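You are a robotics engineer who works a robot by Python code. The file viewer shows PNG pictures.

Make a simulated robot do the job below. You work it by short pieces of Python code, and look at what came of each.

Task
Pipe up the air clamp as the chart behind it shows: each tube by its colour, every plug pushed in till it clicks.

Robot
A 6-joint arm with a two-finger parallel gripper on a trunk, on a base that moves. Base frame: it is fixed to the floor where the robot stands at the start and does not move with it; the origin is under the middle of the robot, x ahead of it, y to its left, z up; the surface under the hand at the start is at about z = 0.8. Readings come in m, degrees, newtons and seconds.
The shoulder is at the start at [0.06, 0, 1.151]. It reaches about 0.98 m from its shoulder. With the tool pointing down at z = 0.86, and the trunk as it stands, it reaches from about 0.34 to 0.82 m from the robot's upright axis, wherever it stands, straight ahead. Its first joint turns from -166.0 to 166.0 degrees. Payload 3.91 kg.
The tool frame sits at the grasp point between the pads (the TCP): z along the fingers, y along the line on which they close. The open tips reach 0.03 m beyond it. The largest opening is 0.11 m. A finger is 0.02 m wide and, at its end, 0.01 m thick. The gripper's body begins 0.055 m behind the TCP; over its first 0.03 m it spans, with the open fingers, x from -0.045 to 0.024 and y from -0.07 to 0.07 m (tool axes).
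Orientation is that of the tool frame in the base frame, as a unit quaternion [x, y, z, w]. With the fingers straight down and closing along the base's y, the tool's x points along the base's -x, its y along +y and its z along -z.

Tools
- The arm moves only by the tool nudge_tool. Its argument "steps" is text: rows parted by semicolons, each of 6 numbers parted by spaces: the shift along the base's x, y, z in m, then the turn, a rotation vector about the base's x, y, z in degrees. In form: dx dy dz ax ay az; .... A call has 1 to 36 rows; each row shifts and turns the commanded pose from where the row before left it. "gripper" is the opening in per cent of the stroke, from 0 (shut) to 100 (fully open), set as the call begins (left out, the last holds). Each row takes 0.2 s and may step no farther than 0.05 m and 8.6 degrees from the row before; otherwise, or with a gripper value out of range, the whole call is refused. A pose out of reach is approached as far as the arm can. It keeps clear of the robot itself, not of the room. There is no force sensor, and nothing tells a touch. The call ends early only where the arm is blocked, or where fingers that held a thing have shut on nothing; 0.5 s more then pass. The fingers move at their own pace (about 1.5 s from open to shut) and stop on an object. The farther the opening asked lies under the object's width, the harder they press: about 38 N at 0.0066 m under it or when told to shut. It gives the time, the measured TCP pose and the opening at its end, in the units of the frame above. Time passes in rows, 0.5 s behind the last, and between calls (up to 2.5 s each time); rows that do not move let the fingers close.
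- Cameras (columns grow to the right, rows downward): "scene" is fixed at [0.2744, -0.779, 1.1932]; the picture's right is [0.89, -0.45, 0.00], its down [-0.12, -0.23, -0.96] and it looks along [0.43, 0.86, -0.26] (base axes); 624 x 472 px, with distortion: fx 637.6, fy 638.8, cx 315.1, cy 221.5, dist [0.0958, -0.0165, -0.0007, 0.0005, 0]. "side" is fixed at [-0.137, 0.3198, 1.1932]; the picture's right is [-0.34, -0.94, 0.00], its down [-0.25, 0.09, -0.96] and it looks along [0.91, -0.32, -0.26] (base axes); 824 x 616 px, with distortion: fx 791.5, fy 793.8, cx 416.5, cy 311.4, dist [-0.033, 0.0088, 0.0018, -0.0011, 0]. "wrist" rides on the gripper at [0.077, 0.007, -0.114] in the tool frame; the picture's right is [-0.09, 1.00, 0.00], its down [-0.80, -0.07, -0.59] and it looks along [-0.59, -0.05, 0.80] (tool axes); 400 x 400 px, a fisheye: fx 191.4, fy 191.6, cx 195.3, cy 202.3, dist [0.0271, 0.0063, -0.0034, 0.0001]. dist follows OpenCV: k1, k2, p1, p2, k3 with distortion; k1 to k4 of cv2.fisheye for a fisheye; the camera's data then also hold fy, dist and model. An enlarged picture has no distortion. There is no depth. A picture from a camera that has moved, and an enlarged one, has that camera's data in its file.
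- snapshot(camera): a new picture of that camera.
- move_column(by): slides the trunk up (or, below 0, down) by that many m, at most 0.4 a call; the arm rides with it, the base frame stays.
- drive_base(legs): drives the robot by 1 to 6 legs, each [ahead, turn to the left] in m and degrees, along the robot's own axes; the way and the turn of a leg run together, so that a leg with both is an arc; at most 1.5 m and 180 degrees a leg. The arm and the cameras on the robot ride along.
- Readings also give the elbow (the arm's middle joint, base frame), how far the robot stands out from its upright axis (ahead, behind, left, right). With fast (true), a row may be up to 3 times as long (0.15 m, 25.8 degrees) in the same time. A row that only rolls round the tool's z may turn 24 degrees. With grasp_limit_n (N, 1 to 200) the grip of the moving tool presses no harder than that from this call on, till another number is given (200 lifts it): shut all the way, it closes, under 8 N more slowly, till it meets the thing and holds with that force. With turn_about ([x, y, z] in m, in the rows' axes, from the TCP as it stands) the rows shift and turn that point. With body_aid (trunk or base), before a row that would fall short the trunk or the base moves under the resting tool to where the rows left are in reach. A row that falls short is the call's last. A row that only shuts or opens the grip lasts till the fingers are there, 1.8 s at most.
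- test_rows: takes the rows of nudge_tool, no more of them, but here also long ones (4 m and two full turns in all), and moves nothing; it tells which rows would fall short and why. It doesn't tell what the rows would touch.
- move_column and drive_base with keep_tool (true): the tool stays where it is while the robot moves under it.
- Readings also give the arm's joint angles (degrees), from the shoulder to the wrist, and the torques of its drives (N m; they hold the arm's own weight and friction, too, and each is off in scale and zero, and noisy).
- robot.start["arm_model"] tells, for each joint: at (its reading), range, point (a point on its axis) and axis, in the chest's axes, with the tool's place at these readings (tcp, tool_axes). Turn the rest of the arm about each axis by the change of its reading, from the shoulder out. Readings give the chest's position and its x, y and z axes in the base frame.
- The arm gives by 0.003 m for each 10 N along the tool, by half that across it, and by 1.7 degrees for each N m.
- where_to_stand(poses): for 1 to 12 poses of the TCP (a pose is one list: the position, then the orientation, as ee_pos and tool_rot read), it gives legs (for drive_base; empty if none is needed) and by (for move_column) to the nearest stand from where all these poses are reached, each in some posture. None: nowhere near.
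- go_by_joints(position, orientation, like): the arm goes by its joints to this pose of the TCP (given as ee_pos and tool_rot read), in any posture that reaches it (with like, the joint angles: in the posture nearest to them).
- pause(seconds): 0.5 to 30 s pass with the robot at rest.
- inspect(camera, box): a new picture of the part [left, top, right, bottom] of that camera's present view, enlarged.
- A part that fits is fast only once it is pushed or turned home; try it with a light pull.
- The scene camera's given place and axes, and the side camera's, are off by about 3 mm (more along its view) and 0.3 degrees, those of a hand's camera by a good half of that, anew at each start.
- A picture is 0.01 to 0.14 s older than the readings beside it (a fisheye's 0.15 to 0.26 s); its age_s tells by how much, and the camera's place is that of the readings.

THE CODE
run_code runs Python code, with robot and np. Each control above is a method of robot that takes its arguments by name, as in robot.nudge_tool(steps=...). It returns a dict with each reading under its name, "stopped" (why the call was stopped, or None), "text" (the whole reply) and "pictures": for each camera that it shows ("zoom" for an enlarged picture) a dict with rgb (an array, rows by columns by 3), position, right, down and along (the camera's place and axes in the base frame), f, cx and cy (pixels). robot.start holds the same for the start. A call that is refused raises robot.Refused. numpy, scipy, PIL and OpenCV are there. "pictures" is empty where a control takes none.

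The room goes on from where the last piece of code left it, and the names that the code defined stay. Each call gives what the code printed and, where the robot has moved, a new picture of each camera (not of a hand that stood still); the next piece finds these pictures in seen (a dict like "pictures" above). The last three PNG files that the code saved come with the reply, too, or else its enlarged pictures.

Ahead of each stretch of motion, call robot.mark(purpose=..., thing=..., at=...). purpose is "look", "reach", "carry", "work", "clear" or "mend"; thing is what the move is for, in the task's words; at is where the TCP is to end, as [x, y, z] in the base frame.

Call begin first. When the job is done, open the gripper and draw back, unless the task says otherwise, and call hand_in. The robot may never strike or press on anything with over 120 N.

Request:
begin()

```text
The code runs in /workdir/runs/start0.
t: 0.0
ee_pos: [0.4209, -0.0616, 1.1795]
tool_rot: [0.0, 1.0, 0.0, 0.0]
grip_width: 0.11
joint angles: [9.8, -0.6, 0.0, 122.9, 0.0, 57.7, -9.8]
joint torques: [0.44, -9.32, -0.32, -7.95, 0.1, 0.02, -0.05]
elbow: [0.0937, -0.0068, 1.5526]
trunk travel left (down, up): [-0.576, 0.034]
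robot x, y, heading: [-0.0027, -0.0011, -0.1]
stands out: [0.471, 0.26, 0.263, 0.263]
chest position: [-0.0004, 0.0002, 1.1503]
chest axes: [[1.0, 0.0, -0.0001], [0.0, 1.0, 0.0], [0.0001, 0.0, 1.0]]
at 0 s; pictures: scene, wrist, side
```

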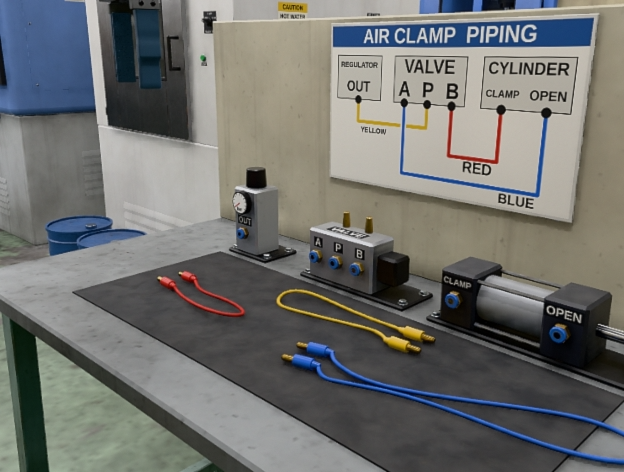

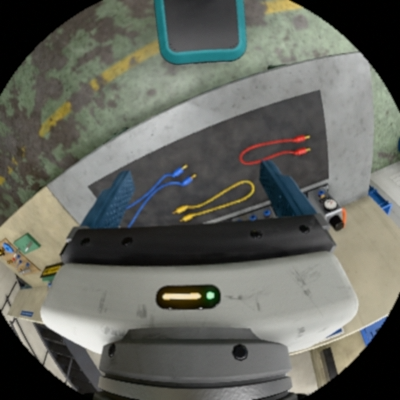

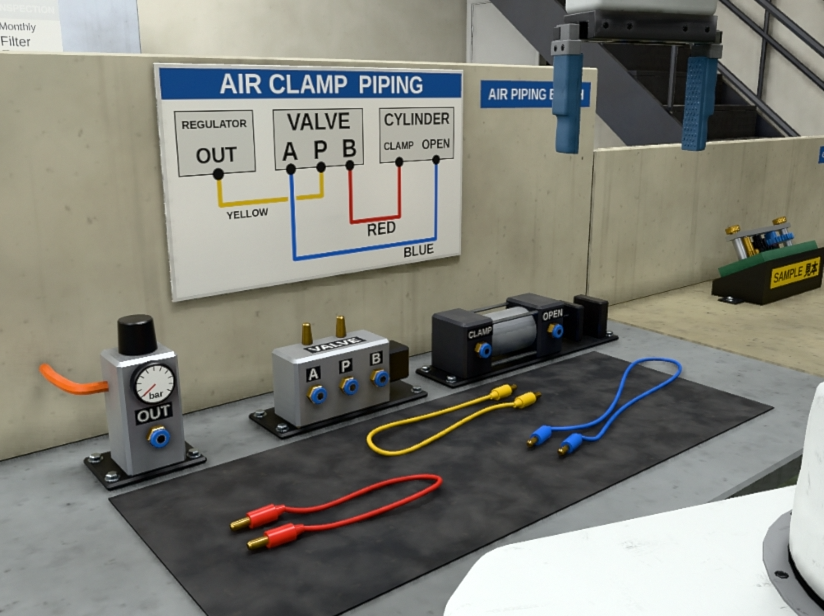

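```python
import json
def show(d,ind=0):
    for k,v in d.items():
        if isinstance(v,dict):
            print(' '*ind+k+':'); show(v,ind+2)
        elif isinstance(v,np.ndarray) and v.size>30:
            print(' '*ind+k, v.shape)
        else: print(' '*ind+k, v)
show(robot.start)
r=robot.inspect(camera='side',box=[270,310,430,440])
show(r)
```

```text
stopped None
text t: 0.0
ee_pos: [0.4209, -0.0616, 1.1795]
tool_rot: [0.0, 1.0, 0.0, 0.0]
grip_width: 0.11
joint angles: [9.8, -0.6, 0.0, 122.9, 0.0, 57.7, -9.8]
joint torques: [0.44, -9.32, -0.32, -7.95, 0.1, 0.02, -0.05]
elbow: [0.0937, -0.0068, 1.5526]
trunk travel left (down, up): [-0.576, 0.034]
robot x, y, heading: [-0.0027, -0.0011, -0.1]
stands out: [0.471, 0.26, 0.263, 0.263]
chest position: [-0.0004, 0.0002, 1.1503]
chest axes: [[1.0, 0.0, -0.0001], [0.0, 1.0, 0.0], [0.0001, 0.0, 1.0]]
t 0.0
ee_pos [0.4209, -0.0616, 1.1795]
tool_rot [0.0, 1.0, 0.0, 0.0]
grip_width 0.11
joint angles [9.8, -0.6, 0.0, 122.9, 0.0, 57.7, -9.8]
joint torques [0.44, -9.32, -0.32, -7.95, 0.1, 0.02, -0.05]
elbow [0.0937, -0.0068, 1.5526]
trunk travel left (down, up) [-0.576, 0.034]
robot x, y, heading [-0.0027, -0.0011, -0.1]
stands out [0.471, 0.26, 0.263, 0.263]
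chest position [-0.0004, 0.0002, 1.1503]
chest axes [[1.0, 0.0, -0.0001], [0.0, 1.0, 0.0], [0.0001, 0.0, 1.0]]
pictures:
  scene:
    position [ 0.2744 -0.779   1.1932]
    right [ 0.8928 -0.4504  0.    ]
    down [-0.1183 -0.2346 -0.9649]
    along [ 0.4346  0.8614 -0.2627]
    f 637.6
    cx 315.1
    cy 221.5
    fy 638.8
    dist [ 0.0958 -0.0165 -0.0007  0.0005  0.    ]
    model radial
    age_s 0.121
    rgb (472, 624, 3)
  wrist:
    position [ 0.3448 -0.0568  1.2944]
    right [8.730e-02 9.962e-01 1.000e-04]
    down [ 0.8013 -0.0703  0.5942]
    along [ 0.5918 -0.0518 -0.8043]
    f 191.4
    cx 195.3
    cy 202.3
    fy 191.6
    dist [ 0.0271  0.0063 -0.0034  0.0001]
    model fisheye
    age_s 0.248
    rgb (400, 400, 3)
  side:
    position [-0.137   0.3198  1.1932]
    right [-0.335  -0.9422  0.    ]
    down [-0.2484  0.0883 -0.9646]
    along [ 0.9089 -0.3231 -0.2636]
    f 791.5
    cx 416.5
    cy 311.4
    fy 793.8
    dist [-0.033   0.0088  0.0018 -0.0011  0.    ]
    model radial
    age_s 0.098
    rgb (616, 824, 3)
arm_model:
  at [9.78, -0.59, 0.0, 122.9, -0.02, 57.68, -9.76]
  range [[-164.0, 164.0], [-84.0, 118.0], [0.0, 0.0], [2.0, 147.0], [-164.0, 164.0], [-115.0, 115.0], [-172.0, 172.0]]
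  point [[0.0599, 0.0, -0.1598], [0.0599, 0.0, 0.0002], [0.0587, 0.0002, 0.1202], [0.0931, -0.0057, 0.4005], [0.2116, -0.0262, 0.3692], [0.4212, -0.0623, 0.2347], [0.4212, -0.0623, 0.1647]]
  axis [[0.0001, 0.0, -1.0], [0.1699, 0.9855, 0.0], [0.0, 0.0, 0.0], [0.1699, 0.9855, 0.0], [0.8329, -0.1436, -0.5344], [0.1697, 0.9855, -0.0002], [0.0002, -0.0002, -1.0]]
  slides [False, False, False, False, False, False, False]
  tcp [0.4212, -0.0623, 0.0297]
  tool_axes [[-1.0, 0.0002, -0.0002], [0.0002, 1.0, -0.0002], [0.0002, -0.0002, -1.0]]
stopped None
text 4.73 times; it has an f, cx and cy of its own
4.73 times; it has an f, cx and cy of its own 
pictures:
  zoom:
    position [-0.137   0.3198  1.1932]
    right [-0.335  -0.9422  0.    ]
    down [-0.2484  0.0883 -0.9646]
    along [ 0.9089 -0.3231 -0.2636]
    f 3740.4
    cx 726.3
    cy 6.9
    age_s 0.098
    rgb (613, 824, 3)
at 0 s; pictures: 002_zoom.png
```

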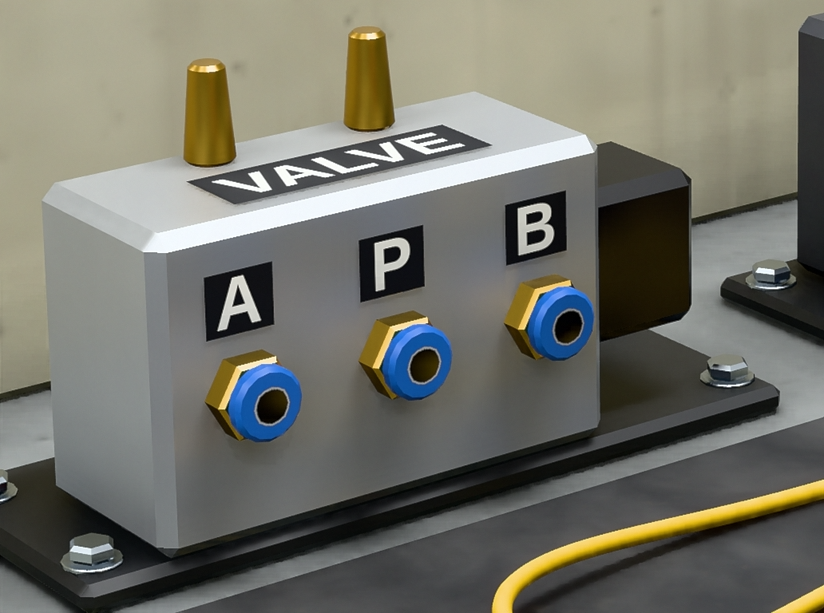

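```python
from PIL import Image
import cv2
from scipy.spatial.transform import Rotation as Rot
Z={}
def zoom(name,cam,box,save=True):
    r=robot.inspect(camera=cam,box=[int(b) for b in box])
    p=r['pictures']['zoom']; Z[name]=p
    if save: Image.fromarray(p['rgb']).save(name+'.png')
    print(name,p['rgb'].shape,p['f'],p['cx'],p['cy'],p.get('fy'),p.get('model'))
    return p
def ray(p,u,v):
    fx=p['f'];fy=p.get('fy',fx)
    K=np.array([[fx,0,p['cx']],[0,fy,p['cy']],[0,0,1.]])
    pts=np.array([[[u,v]]],float)
    if p.get('model')=='fisheye':
        xy=cv2.fisheye.undistortPoints(pts,K,np.array(p['dist'],float))[0,0]
    elif p.get('dist') is not None:
        xy=cv2.undistortPoints(pts,K,np.array(p['dist'],float))[0,0]
    else: xy=np.array([(u-p['cx'])/fx,(v-p['cy'])/fy])
    d=np.array(p['right'])*xy[0]+np.array(p['down'])*xy[1]+np.array(p['along'])
    return np.array(p['position'],float),d/np.linalg.norm(d)
def proj(p,X):
    X=np.atleast_2d(X)-np.array(p['position'])
    c=np.stack([X@np.array(p['right']),X@np.array(p['down']),X@np.array(p['along'])],1)
    fx=p['f'];fy=p.get('fy',fx)
    K=np.array([[fx,0,p['cx']],[0,fy,p['cy']],[0,0,1.]])
    if p.get('model')=='fisheye':
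        o=cv2.fisheye.projectPoints(c[None],np.zeros(3),np.zeros(3),K,np.array(p['dist'],float))[0].reshape(-1,2)
    elif p.get('dist') is not None:
        o=cv2.projectPoints(c,np.zeros(3),np.zeros(3),K,np.array(p['dist'],float))[0].reshape(-1,2)
    else: o=np.stack([c[:,0]/c[:,2]*fx+p['cx'],c[:,1]/c[:,2]*fy+p['cy']],1)
    return o.squeeze()
def tri(*obs):
    A=np.zeros((3,3));b=np.zeros(3);rs=[]
    for p,u,v in obs:
        o,d=ray(p,u,v); M=np.eye(3)-np.outer(d,d);A+=M;b+=M@o;rs.append((o,d))
    X=np.linalg.solve(A,b)
    return X,[float(np.linalg.norm(np.cross(X-o,d))) for o,d in rs]
def onz(p,u,v,z):
    o,d=ray(p,u,v); return o+d*(z-o[2])/d[2]
np.set_printoptions(precision=4,suppress=True,linewidth=150)
Z['sv']=r['pictures']['zoom']
zoom('cv','scene',[295,210,415,300])
zoom('sr','side',[70,370,230,490])
zoom('cr','scene',[200,175,320,265])
```

```text
cv (471, 624, 3) 3322.9 104.7 61.5 None None
sr (613, 824, 3) 4032.3 1774.7 -297.7 None None
cr (471, 624, 3) 3325.2 598.6 243.4 None None
at 0 s; pictures: cv.png, sr.png, cr.png
```

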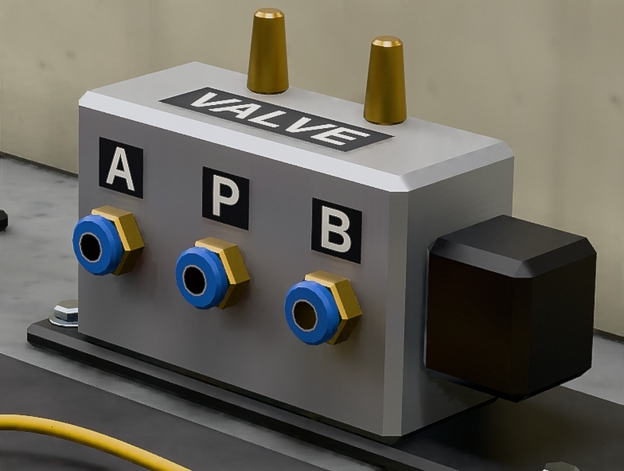

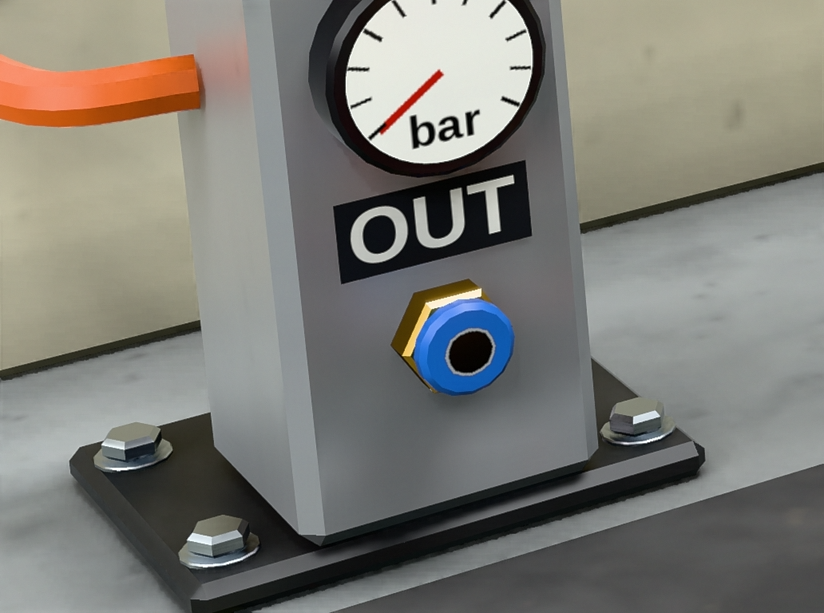

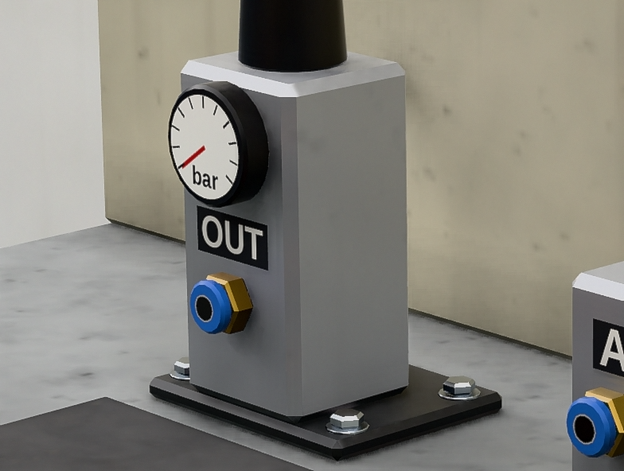

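```python
zoom('sc','side',[440,280,600,400])
zoom('cc','scene',[430,250,590,370])
zoom('chart','side',[140,50,480,310])
```

```text
sc (613, 824, 3) 4046.1 -118.4 160.8 None None
cc (471, 624, 3) 2523.2 -448.3 -111.2 None None
chart (613, 824, 3) 1855.4 663.3 616.4 None None
at 0 s; pictures: sc.png, cc.png, chart.png
```

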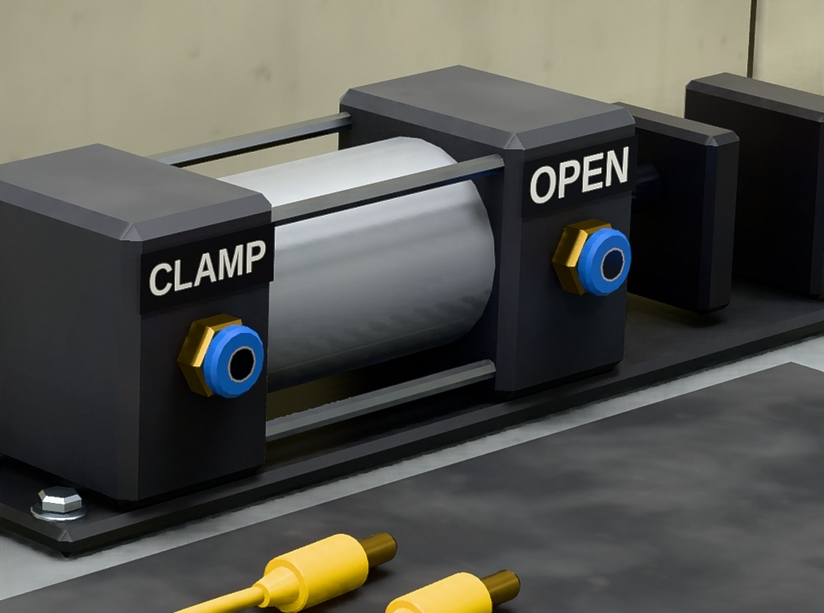

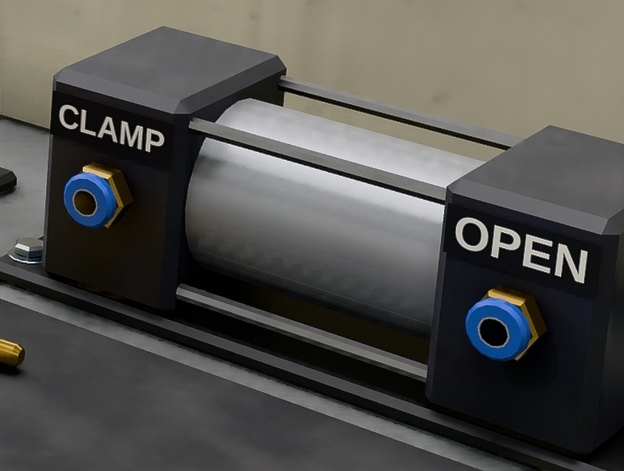

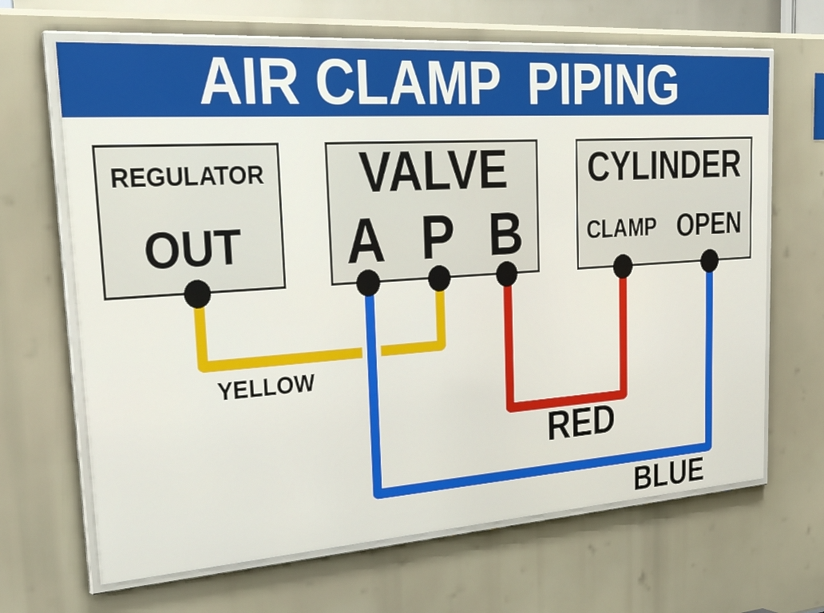

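```python
def hole(p,u,v,R=32):
    im=p['rgb'].astype(int)
    sub=im[v-R:v+R,u-R:u+R]
    blue=((sub[...,2]-sub[...,0])>55)
    m=(~blue).astype(np.uint8)
    n,l=cv2.connectedComponents(m,connectivity=4)
    k=(l==l[R,R]).astype(np.uint8)
    c=max(cv2.findContours(k,cv2.RETR_EXTERNAL,cv2.CHAIN_APPROX_NONE)[0],key=len)
    e=cv2.fitEllipse(c)
    return (e[0][0]+u-R,e[0][1]+v-R),e[1],e[2]
obs={'OUT':(('sr',470,352),('cr',204,308)),'A':(('sv',272,406),('cv',90,247)),'P':(('sv',424,366),('cv',194,279)),'B':(('sv',567,327),('cv',305,315)),
'CLAMP':(('sc',241,363),('cc',85,202)),'OPEN':(('sc',612,264),('cc',492,331))}
PORT={};PO={}
for k,o in obs.items():
    oo=[]
    for n,u,v in o:
        c,ax,an=hole(Z[n],u,v);print(k,n,np.round(c,1),np.round(ax,1),round(an));oo.append((Z[n],*c))
    PO[k]=oo
    PORT[k],e=tri(*oo);print('  ',PORT[k],e, [ round(np.linalg.norm(PORT[k]-x[0]['position'])/x[0]['f']*1000,3) for x in oo])
zoom('s_red','side',[215,470,345,570])
zoom('s_yel','side',[465,360,565,435])
zoom('s_blu','side',[510,400,610,475])
```

```text
OUT sr [469.9 351.5] [42.6 52.1] 49
OUT cr [203.5 308. ] [16.2 27. ] 165
   [0.6662 0.3169 0.8518] [0.0026843389153644345, 0.0026843389153645178] [np.float64(0.216), np.float64(0.365)]
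A sv [271.6 406. ] [31.9 40.3] 31
A cv [ 89.9 246.9] [20.5 31. ] 162
   [0.7288 0.1335 0.8516] [0.0020126485625048666, 0.002012648562504804] [np.float64(0.254), np.float64(0.324)]
P sv [423.9 365.2] [30.3 38.8] 28
P cv [194.1 280. ] [22.1 31.7] 161
   [0.7437 0.09   0.8515] [0.0018724858580435638, 0.0018724858580434493] [np.float64(0.26), np.float64(0.315)]
B sv [567.8 326.4] [28.8 38.1] 24
B cv [304.4 315. ] [23.8 33.5] 159
   [0.7585 0.0466 0.8515] [0.001709603955375071, 0.0017096039553750374] [np.float64(0.266), np.float64(0.306)]
CLAMP sc [241.3 363.7] [25.  36.5] 20
CLAMP cc [ 84.4 202.4] [23.2 29.2] 148
   [ 0.816  -0.1224  0.8513] [0.0010958564289167282, 0.001095856428916576] [np.float64(0.273), np.float64(0.364)]
OPEN sc [612.1 264. ] [20.9 33.3] 17
OPEN cc [492.9 332. ] [27.  33.8] 134
   [ 0.8643 -0.2638  0.8511] [0.0006260885367927822, 0.0006260885367929491] [np.float64(0.299), np.float64(0.339)]
s_red (613, 824, 3) 4836.7 1247.9 -966.7 None None
s_yel (613, 824, 3) 6473.7 -395.0 -396.3 None None
s_blu (613, 824, 3) 6466.6 -763.7 -722.4 None None
at 0 s; pictures: s_red.png, s_yel.png, s_blu.png
```

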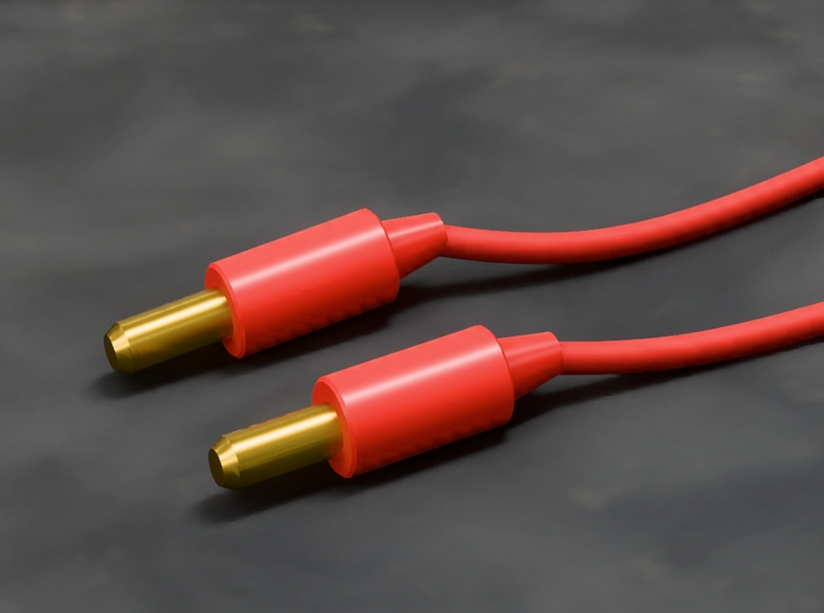

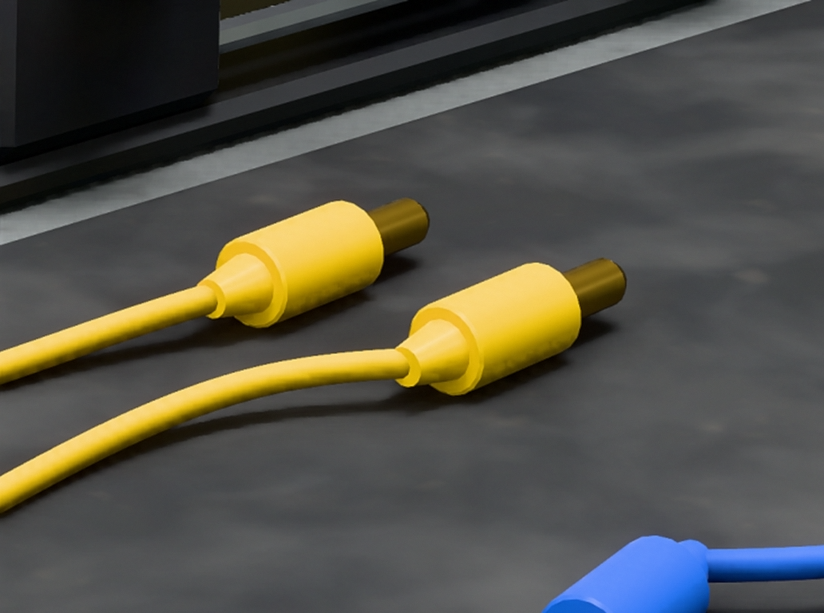

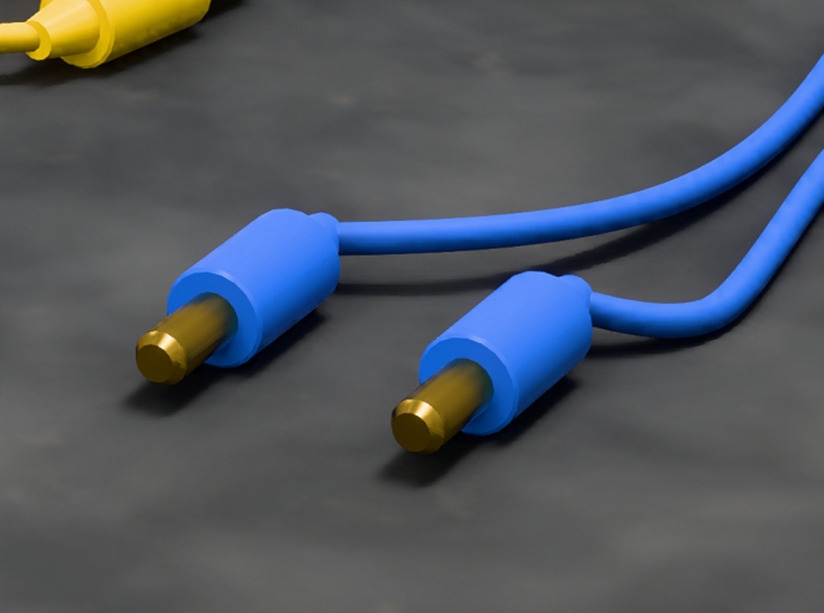

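```python
zoom('c_red','scene',[140,245,244,323])
zoom('c_yel','scene',[355,305,459,383])
zoom('c_blu','scene',[265,320,369,398])
```

```text
c_red (471, 624, 3) 3860.4 1053.1 -140.7 None None
c_yel (471, 624, 3) 3851.1 -239.5 -498.8 None None
c_blu (471, 624, 3) 3835.5 300.8 -585.8 None None
at 0 s; pictures: c_red.png, c_yel.png, c_blu.png
```

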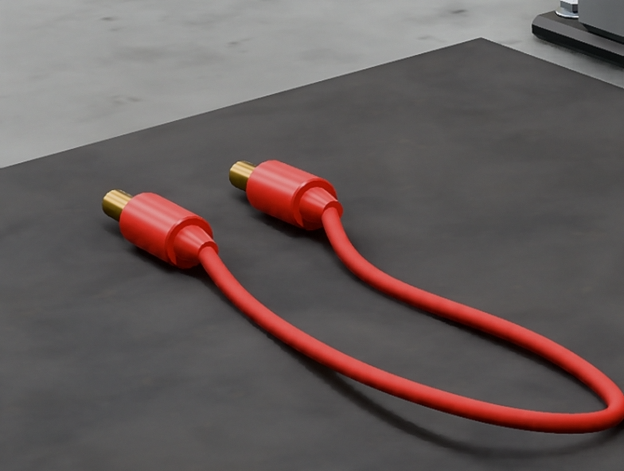

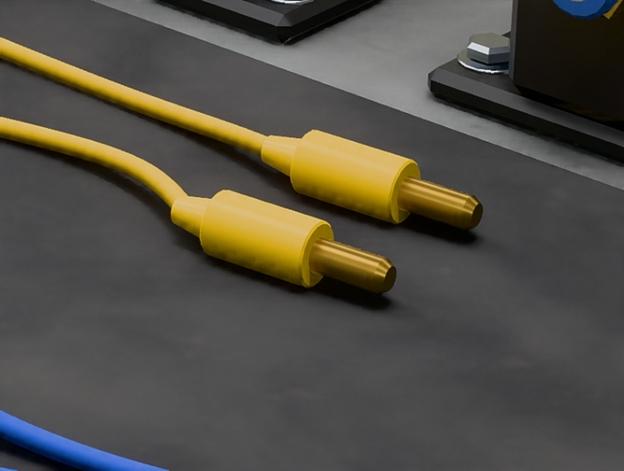

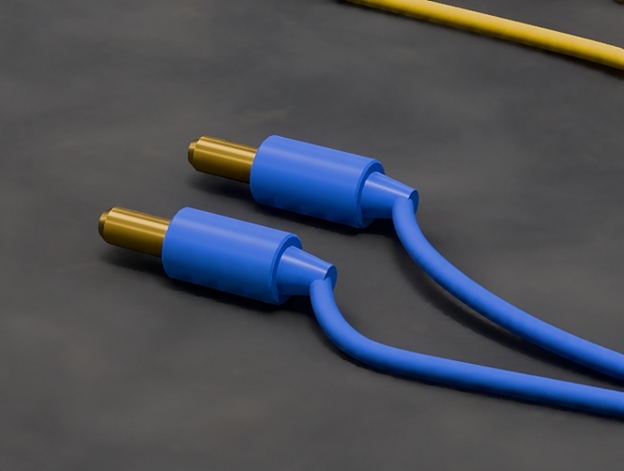

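```python
zoom('w_red','wrist',[255,110,325,180])
zoom('w_blu','wrist',[145,155,215,225])
zoom('w_ports','wrist',[230,150,350,270])
```

```text
w_red (400, 400, 3) 737.9 -238.5 471.1 None None
w_blu (400, 400, 3) 1054.7 288.8 271.4 None None
w_ports (400, 400, 3) 450.7 -82.8 174.1 None None
at 0 s; pictures: w_red.png, w_blu.png, w_ports.png
```

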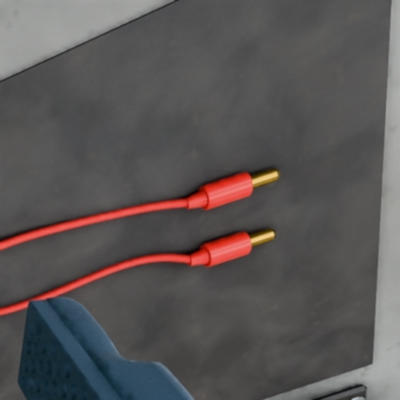

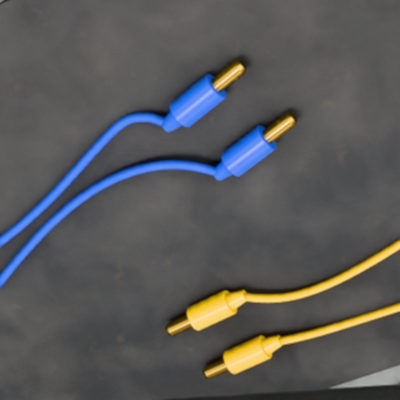

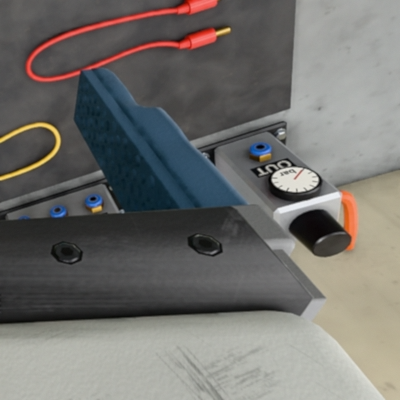

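```python
zoom('s_grip','side',[520,0,760,180])
zoom('s_tubes','side',[200,300,720,600])
zoom('s_reg','side',[30,300,250,500])
```

```text
s_grip (613, 824, 3) 2642.9 -343.0 1051.9 None None
s_tubes (613, 824, 3) 1245.7 342.0 115.2 None None
s_reg (613, 824, 3) 2417.4 1260.4 35.9 None None
at 0 s; pictures: s_grip.png, s_tubes.png, s_reg.png
```

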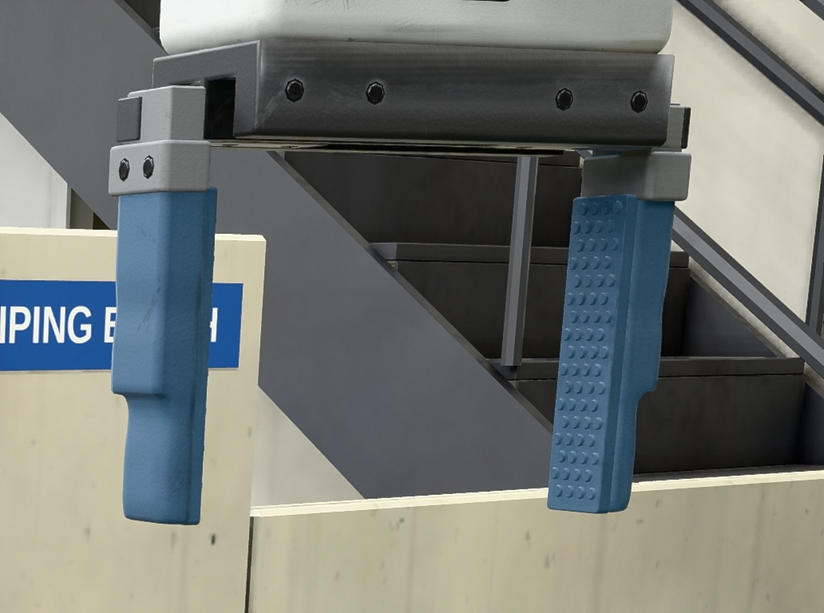

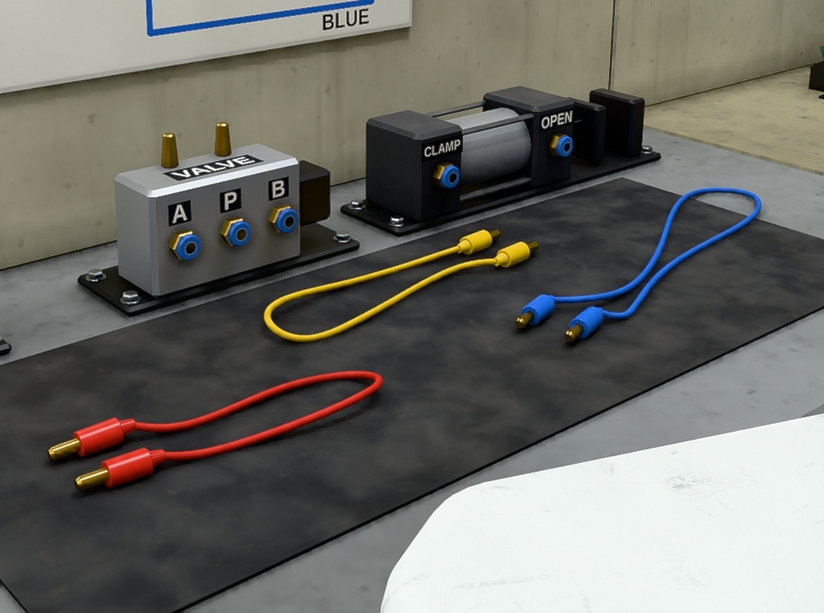

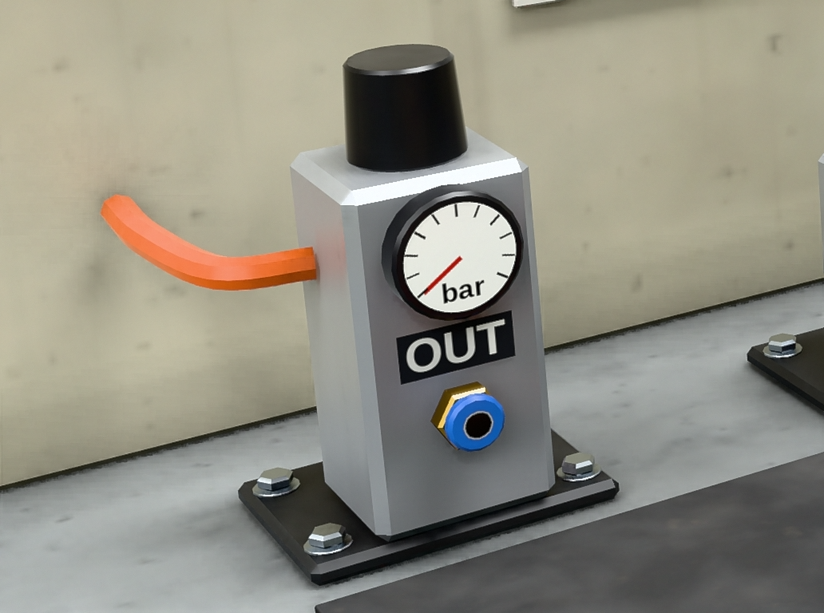

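```python
from scipy.optimize import least_squares
for n in Z: Z[n]['cam']={'s':'side','c':'scene','w':'wrist'}[n[0]] if n!='chart' else 'side'
R0=Rot.from_quat(robot.start['tool_rot'])
for n in Z:
    if Z[n]['cam']=='wrist': Z[n]['Rt']=R0.as_matrix()
pts={
'r1tip':[('s_red',111,350),('w_red',275,233.5)],
'r2tip':[('s_red',216,466),('w_red',278,174)],
'r1end':[('s_red',440,234),('c_red',332,212),('w_red',191,259.5)],
'r2end':[('s_red',556,354),('c_red',207,251),('w_red',188,203)],
'y1tip':[('c_yel',477,214),('w_blu',204.5,373.5)],
'y2tip':[('c_yel',389,278),('w_blu',167,330)],
'y1end':[('c_yel',268,150),('s_yel',211,299),('w_blu',280.5,341)],
'y2end':[('c_yel',178,212),('s_yel',407,366),('w_blu',245,296)],
'b1tip':[('s_blu',154,362),('c_blu',193,152),('w_blu',294,119)],
'b2tip':[('s_blu',411,431),('c_blu',104,223),('w_blu',243,66.5)],
'b1end':[('c_blu',410,204),('w_blu',218,174)],
'b2end':[('c_blu',328,280),('w_blu',166,127)],
}
PT={k:[(Z[n],u,v) for n,u,v in o] for k,o in pts.items()}
for k in PO: PT[k]=list(PO[k])
PT['OUT'].append((Z['w_ports'],260.5,148.5));PT['A'].append((Z['w_ports'],93.5,199.5));PT['P'].append((Z['w_ports'],58.5,210.5))
PT['sil1']=[(Z['sv'],206,62),(Z['cv'],268,11)]
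PT['sil2']=[(Z['sv'],367,30),(Z['cv'],387,39)]
PT['needle']=[(Z['sr'],383,131),(Z['cr'],181,168)]
for k,o in PT.items():
    X,e=tri(*o);print(k,X,np.round(np.array(e)*1000,1))
# fingers
tcp=np.array(robot.start['ee_pos'])
for sy in(1,-1):
    for sx in (1,-1):
        print(sy,sx,proj(Z['s_grip'],tcp+[sx*0.01,sy*0.055,-0.03]))
zoom('c_chart','scene',[320,10,610,230]);Z['c_chart']['cam']='scene'
zoom('s_f1','side',[530,100,630,175]);zoom('s_f2','side',[650,100,750,175])
```

```text
r1tip [0.5356 0.2643 0.81  ] [1.8 1.8]
r2tip [0.497  0.2539 0.8105] [1.6 1.6]
r1end [0.5482 0.212  0.8147] [3.  2.8 0.9]
r2end [0.5104 0.2016 0.8131] [3.3 2.9 0.7]
y1tip [ 0.7729 -0.1461  0.8125] [0.5 0.5]
y2tip [ 0.7364 -0.1636  0.8129] [0.5 0.5]
y1end [ 0.7498 -0.0978  0.8122] [1.  1.8 0.9]
y2end [ 0.7142 -0.1151  0.8118] [0.8 1.7 1. ]
b1tip [ 0.6017 -0.077   0.8122] [2.2 1.3 1.1]
b2tip [ 0.5702 -0.0997  0.8124] [2.3 1.5 1.1]
b1end [ 0.6326 -0.1198  0.8129] [0.7 0.7]
b2end [ 0.6014 -0.1428  0.8134] [0.3 0.3]
OUT [0.6669 0.3174 0.8521] [3.3 2.1 1.2]
A [0.7292 0.134  0.8518] [2.5 1.6 1. ]
P [0.7441 0.091  0.8517] [2.5 1.4 1.4]
B [0.7585 0.0466 0.8515] [1.7 1.7]
CLAMP [ 0.816  -0.1224  0.8513] [1.1 1.1]
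OPEN [ 0.8643 -0.2638  0.8511] [0.6 0.6]
sil1 [0.794  0.1335 0.9231] [1.6 1.6]
sil2 [0.8103 0.0861 0.923 ] [1.5 1.5]
needle [0.664  0.3293 0.9018] [2.4 2.4]
1 1 [146.5878 518.7043]
1 -1 [189.8539 524.294 ]
-1 1 [530.1993 508.6544]
-1 -1 [581.8213 513.6579]
c_chart (471, 624, 3) 1382.3 -6.8 452.7 None None
s_f1 (613, 824, 3) 6396.5 -916.7 1715.7 None None
s_f2 (613, 824, 3) 6355.0 -1883.5 1711.9 None None
at 0 s; pictures: c_chart.png, s_f1.png, s_f2.png
```

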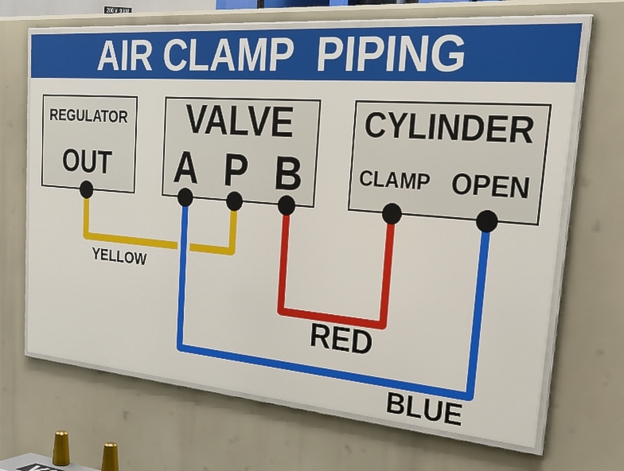

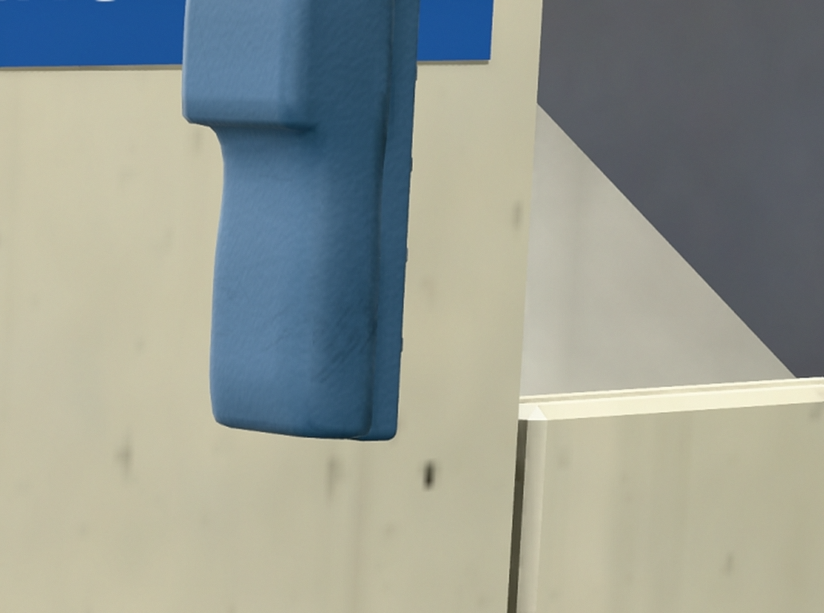

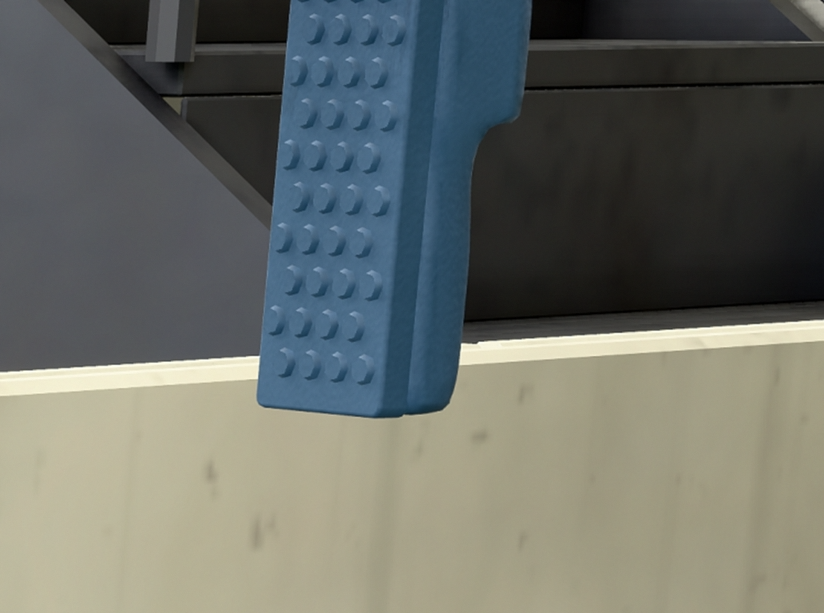

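```python
for n in ('s_f1','s_f2'): Z[n]['cam']='side'
def dot(p,u,v,R=16):
    g=p['rgb'].astype(int).max(2)[v-R:v+R+1,u-R:u+R+1]
    m=cv2.morphologyEx((g<70).astype(np.uint8),cv2.MORPH_OPEN,np.ones((5,5),np.uint8))
    ys,xs=np.nonzero(m);return xs.mean()+u-R,ys.mean()+v-R
for i,(a,b) in enumerate([((197,294),(86,189)),((368,283),(185,197)),((439,278),(234,201)),((507,274),(286,205)),((623,266),(391,213)),((709,261),(487,221))]):
    PT['dot%d'%i]=[(Z['chart'],*dot(Z['chart'],*a)),(Z['c_chart'],*dot(Z['c_chart'],*b))]
CAL={c:np.zeros(6) for c in ('side','scene','wrist')}
def cor(p,cal=None):
    cal=cal or CAL
    c=cal[p['cam']];q=dict(p)
    dp=c[:3];dr=c[3:]
    if p['cam']=='wrist': dp=p['Rt']@dp;dr=p['Rt']@dr
    R=Rot.from_rotvec(dr).as_matrix()
    q['position']=np.array(p['position'])+dp
    for k in('right','down','along'): q[k]=R@np.array(p[k])
    return q
KNOWN=[(Z['s_f2'],257,406,tcp+[0.0098,-0.0557,-0.03],0.0007),(Z['s_f2'],379,418,tcp+[-0.0098,-0.0557,-0.03],0.0007),(Z['s_f1'],396,440,tcp+[-0.0098,0.0557,-0.03],0.0007)]
def bundle():
    global CAL,X3
    keys=list(PT);cams=list(CAL)
    x0=np.concatenate([np.zeros(18)]+[tri(*PT[k])[0] for k in keys])
    def res(x):
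        cal={c:x[6*i:6*i+6] for i,c in enumerate(cams)};X={k:x[18+3*i:21+3*i] for i,k in enumerate(keys)}
        r=[];cache={}
        def C(p):
            if id(p) not in cache: cache[id(p)]=cor(p,cal)
            return cache[id(p)]
        for c in cams:
            s=0.55 if c=='wrist' else 1
            r+=list(cal[c][:3]/(0.0025*s))+list(cal[c][3:]/np.radians(0.22*s))
        for k in keys:
            for p,u,v in PT[k]:
                sg=0.7 if (k in PO or k.startswith('dot')) and p['cam']!='wrist' else (1.2 if p['cam']=='wrist' else 2.5)
                r+=list((proj(C(p),X[k])-[u,v])/sg)
        for p,u,v,Xk,s in KNOWN:
            d=np.linalg.norm(Xk-p['position'])
            r+=list((proj(C(p),Xk)-[u,v])/(s/d*p['f']))
        zs=np.array([X[k][2] for k in PO]);r+=list((zs-zs.mean())/0.0001)
        zs=np.array([X['dot%d'%i][2] for i in range(6)]);r+=list((zs-zs.mean())/0.0003)
        zs=np.array([X[k][2] for k in keys if k[2:] in('tip','end')]);r+=list((zs-zs.mean())/0.0007)
        return np.array(r)
    s=least_squares(res,x0,x_scale=0.001)
    x=s.x;CAL={c:x[6*i:6*i+6] for i,c in enumerate(cams)};X3={k:x[18+3*i:21+3*i] for i,k in enumerate(keys)}
    cov=np.linalg.inv(s.jac.T@s.jac);sd=np.sqrt(np.diag(cov))
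    print('cost',2*s.cost,len(s.fun)-len(x))
    for c in cams: print(c,CAL[c][:3]*1000,np.degrees(CAL[c][3:]))
    for i,k in enumerate(keys): print(k,X3[k],np.round(sd[18+3*i:21+3*i]*1000,1),np.round(np.array(tri(*[(cor(p),u,v) for p,u,v in PT[k]])[1])*1000,1))
bundle()
for k in('r1','r2','y1','y2','b1','b2'):
    d=X3[k+'tip']-X3[k+'end'];print(k,np.linalg.norm(d),np.degrees(np.arctan2(d[1],d[0])))
for a,b in(('OUT','A'),('A','B'),('B','CLAMP'),('CLAMP','OPEN'),('dot0','dot5')):
    d=X3[a]-X3[b];print(a,b,np.linalg.norm(d),np.degrees(np.arctan2(d[1],d[0]))-90)
```

```text
cost 27.43953630728493 75
side [2.3587 2.191  0.8054] [ 0.0367  0.0505 -0.0022]
scene [-0.1741 -0.9998 -0.0119] [-0.2491 -0.1909  0.1471]
wrist [-0.2013  0.7041  1.5386] [ 0.0528 -0.0056 -0.0639]
r1tip [0.5357 0.2656 0.8099] [1.7 1.2 1.4] [0.1 0.1]
r2tip [0.4975 0.2552 0.8103] [1.6 1.1 1.4] [0.1 0.1]
r1end [0.5492 0.2134 0.8119] [1.6 1.1 1.4] [0.2 0.6 0.7]
r2end [0.511  0.203  0.8105] [1.5 1.1 1.3] [0.2 0.5 0.4]
y1tip [ 0.774  -0.1456  0.8104] [2.  1.3 1.4] [0.5 0.5]
y2tip [ 0.7376 -0.163   0.8105] [1.8 1.3 1.4] [0.4 0.4]
y1end [ 0.7513 -0.0964  0.8104] [1.9 1.1 1.4] [0.1 0.1 0.1]
y2end [ 0.7156 -0.1138  0.8101] [1.8 1.1 1.4] [0.4 0.2 0.3]
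b1tip [ 0.603  -0.0759  0.8102] [1.5 1.  1.3] [0.2 0.5 0.5]
b2tip [ 0.5715 -0.0985  0.8103] [1.4 1.  1.3] [0.3 0.4 0.5]
b1end [ 0.6334 -0.1194  0.8102] [1.6 1.2 1.4] [0.5 0.5]
b2end [ 0.6023 -0.1424  0.8105] [1.5 1.2 1.4] [0. 0.]
OUT [0.6665 0.3189 0.8498] [1.9 1.3 1.4] [0.4 0.6 0.9]
A [0.7297 0.1356 0.8498] [1.9 1.1 1.4] [0.1 0.2 0.3]
P [0.7447 0.0922 0.8498] [1.9 1.1 1.4] [0.5 0.2 0.6]
B [0.7597 0.0487 0.8498] [1.9 1.1 1.4] [0. 0.]
CLAMP [ 0.8181 -0.1204  0.8498] [2.  1.2 1.4] [0. 0.]
OPEN [ 0.867  -0.2621  0.8498] [2.1 1.3 1.4] [0. 0.]
sil1 [0.7945 0.1358 0.9216] [2.2 1.3 1.4] [0.2 0.2]
sil2 [0.8111 0.0884 0.9216] [2.2 1.3 1.4] [0. 0.]
needle [0.6639 0.3313 0.9001] [2.1 1.4 1.4] [0.3 0.3]
dot0 [0.864  0.224  1.1007] [2.3 1.4 1.2] [0. 0.]
dot1 [0.8969 0.1284 1.1007] [2.3 1.3 1.2] [0.1 0.1]
dot2 [0.9121 0.0849 1.1007] [2.3 1.3 1.2] [0. 0.]
dot3 [0.927  0.0415 1.1007] [2.3 1.3 1.2] [0. 0.]
dot4 [ 0.9549 -0.0389  1.1007] [2.4 1.3 1.2] [0. 0.]
dot5 [ 0.9774 -0.1041  1.1007] [2.4 1.3 1.2] [0.1 0.1]
r1 0.05391268699658452 104.50793127724081
r2 0.053977698601244205 104.47595196364858
y1 0.0541149834893204 -65.15661637873674
y2 0.053895127890568204 -65.91371872134651
b1 0.05314990059217115 124.92094720642056
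b2 0.05357649197666891 125.09471712704413
OUT A 0.19388263535185962 19.041038083937394
A B 0.09195064197412228 19.037704075310387
B CLAMP 0.17888795523221973 19.033542329421735
CLAMP OPEN 0.1498894951311711 19.06683002089561
dot0 dot5 0.3470990073508144 19.058563957979302
at 0 s; pictures: none, as the robot has not moved
```

```python
YAW=19.05
N=np.array([np.cos(np.radians(YAW)),np.sin(np.radians(YAW)),0]);L=np.array([-N[1],N[0],0]);UP=np.array([0,0,1.])
PORT={k:X3[k].copy() for k in PO}
N0=np.mean([PORT[k]@N for k in PORT]);L0=PORT['P']@L
def B(p): p=np.array(p);return np.array([p@N-N0,p@L-L0,p[2]])
def W(n,l,z): return N*(n+N0)+L*(l+L0)+UP*z
for k in X3:
    if not k.startswith('dot'): print(k,B(X3[k]))
# plug profile from tip (s back from tip, radius)
PROF=[(0,0.0026),(0.0018,0.004),(0.018,0.004),(0.018,0.008),(0.044,0.008),(0.044,0.0055),(0.054,0.0035)]
def drawplug(p,tip,d,im=None,col=(0,255,0),scale=1):
    q=cor(p);im=np.ascontiguousarray(p['rgb'].copy()) if im is None else im
    d=d/np.linalg.norm(d);a=np.cross(d,UP);a/=np.linalg.norm(a);b=np.cross(d,a)
    th=np.linspace(0,2*np.pi,40)
    for s,r_ in PROF:
        X=tip-d*s+r_*(np.outer(np.cos(th),a)+np.outer(np.sin(th),b))
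        cv2.polylines(im,[np.round(proj(q,X)*16).astype(np.int32)],True,col,1,cv2.LINE_AA,4)
    return im
ims=[]
for n,ks in(('s_red',('r1','r2')),('c_yel',('y1','y2'))):
    im=None
    for k in ks: im=drawplug(Z[n],X3[k+'tip'],X3[k+'tip']-X3[k+'end'],im)
    Image.fromarray(im).save('ov_'+n+'.png')
def topview(p,z=0.805,n=(-0.40,0.15),l=(0.45,-0.65),res=0.001):
    ns=np.arange(n[1],n[0],-res);ls=np.arange(l[0],l[1],-res)
    LL,NN=np.meshgrid(ls,ns)
    X=(NN.ravel()[:,None]+N0)*N+(LL.ravel()[:,None]+L0)*L+UP*z
    uv=proj(cor(p),X).reshape(*LL.shape,2).astype(np.float32)
    im=cv2.remap(p['rgb'],uv[...,0],uv[...,1],cv2.INTER_LINEAR)
    for v in np.arange(-0.7,0.51,0.1):
        c=int(round((l[0]-v)/res));cv2.line(im,(c,0),(c,im.shape[0]),(0,160,0),1);cv2.putText(im,'%.1f'%v,(c+2,12),0,0.4,(0,255,0))
        c=int(round((n[1]-v)/res));cv2.line(im,(0,c),(im.shape[1],c),(0,160,0),1);cv2.putText(im,'%.1f'%v,(2,c-2),0,0.4,(0,255,0))
    return im
P0=robot.start['pictures']
for c in P0: P0[c]['cam']=c
P0['wrist']['Rt']=R0.as_matrix()
Image.fromarray(np.vstack([topview(P0['side']),topview(P0['scene'])])).save('top.png')
```

```text
r1tip [-0.141   0.2322  0.8099]
r2tip [-0.1805  0.2349  0.8103]
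r1end [-0.1452  0.1785  0.8119]
r2end [-0.1848  0.1811  0.8105]
y1tip [-0.0499 -0.2342  0.8104]
y2tip [-0.09   -0.2388  0.8105]
y1end [-0.0554 -0.1804  0.8104]
y2end [-0.0948 -0.1851  0.8101]
b1tip [-0.1888 -0.1125  0.8102]
b2tip [-0.226  -0.1237  0.8103]
b1end [-0.1743 -0.1637  0.8102]
b2end [-0.2112 -0.1752  0.8105]
OUT [0.     0.2398 0.8498]
A [0.     0.046  0.8498]
P [0.     0.     0.8498]
B [-0.     -0.046   0.8498]
CLAMP [-0.0001 -0.2249  0.8498]
OPEN [-0.     -0.3748  0.8498]
sil1 [0.0613 0.025  0.9216]
sil2 [ 0.0615 -0.0252  0.9216]
needle [0.0017 0.2524 0.9001]
at 0 s; pictures: ov_s_red.png, ov_c_yel.png, top.png
```

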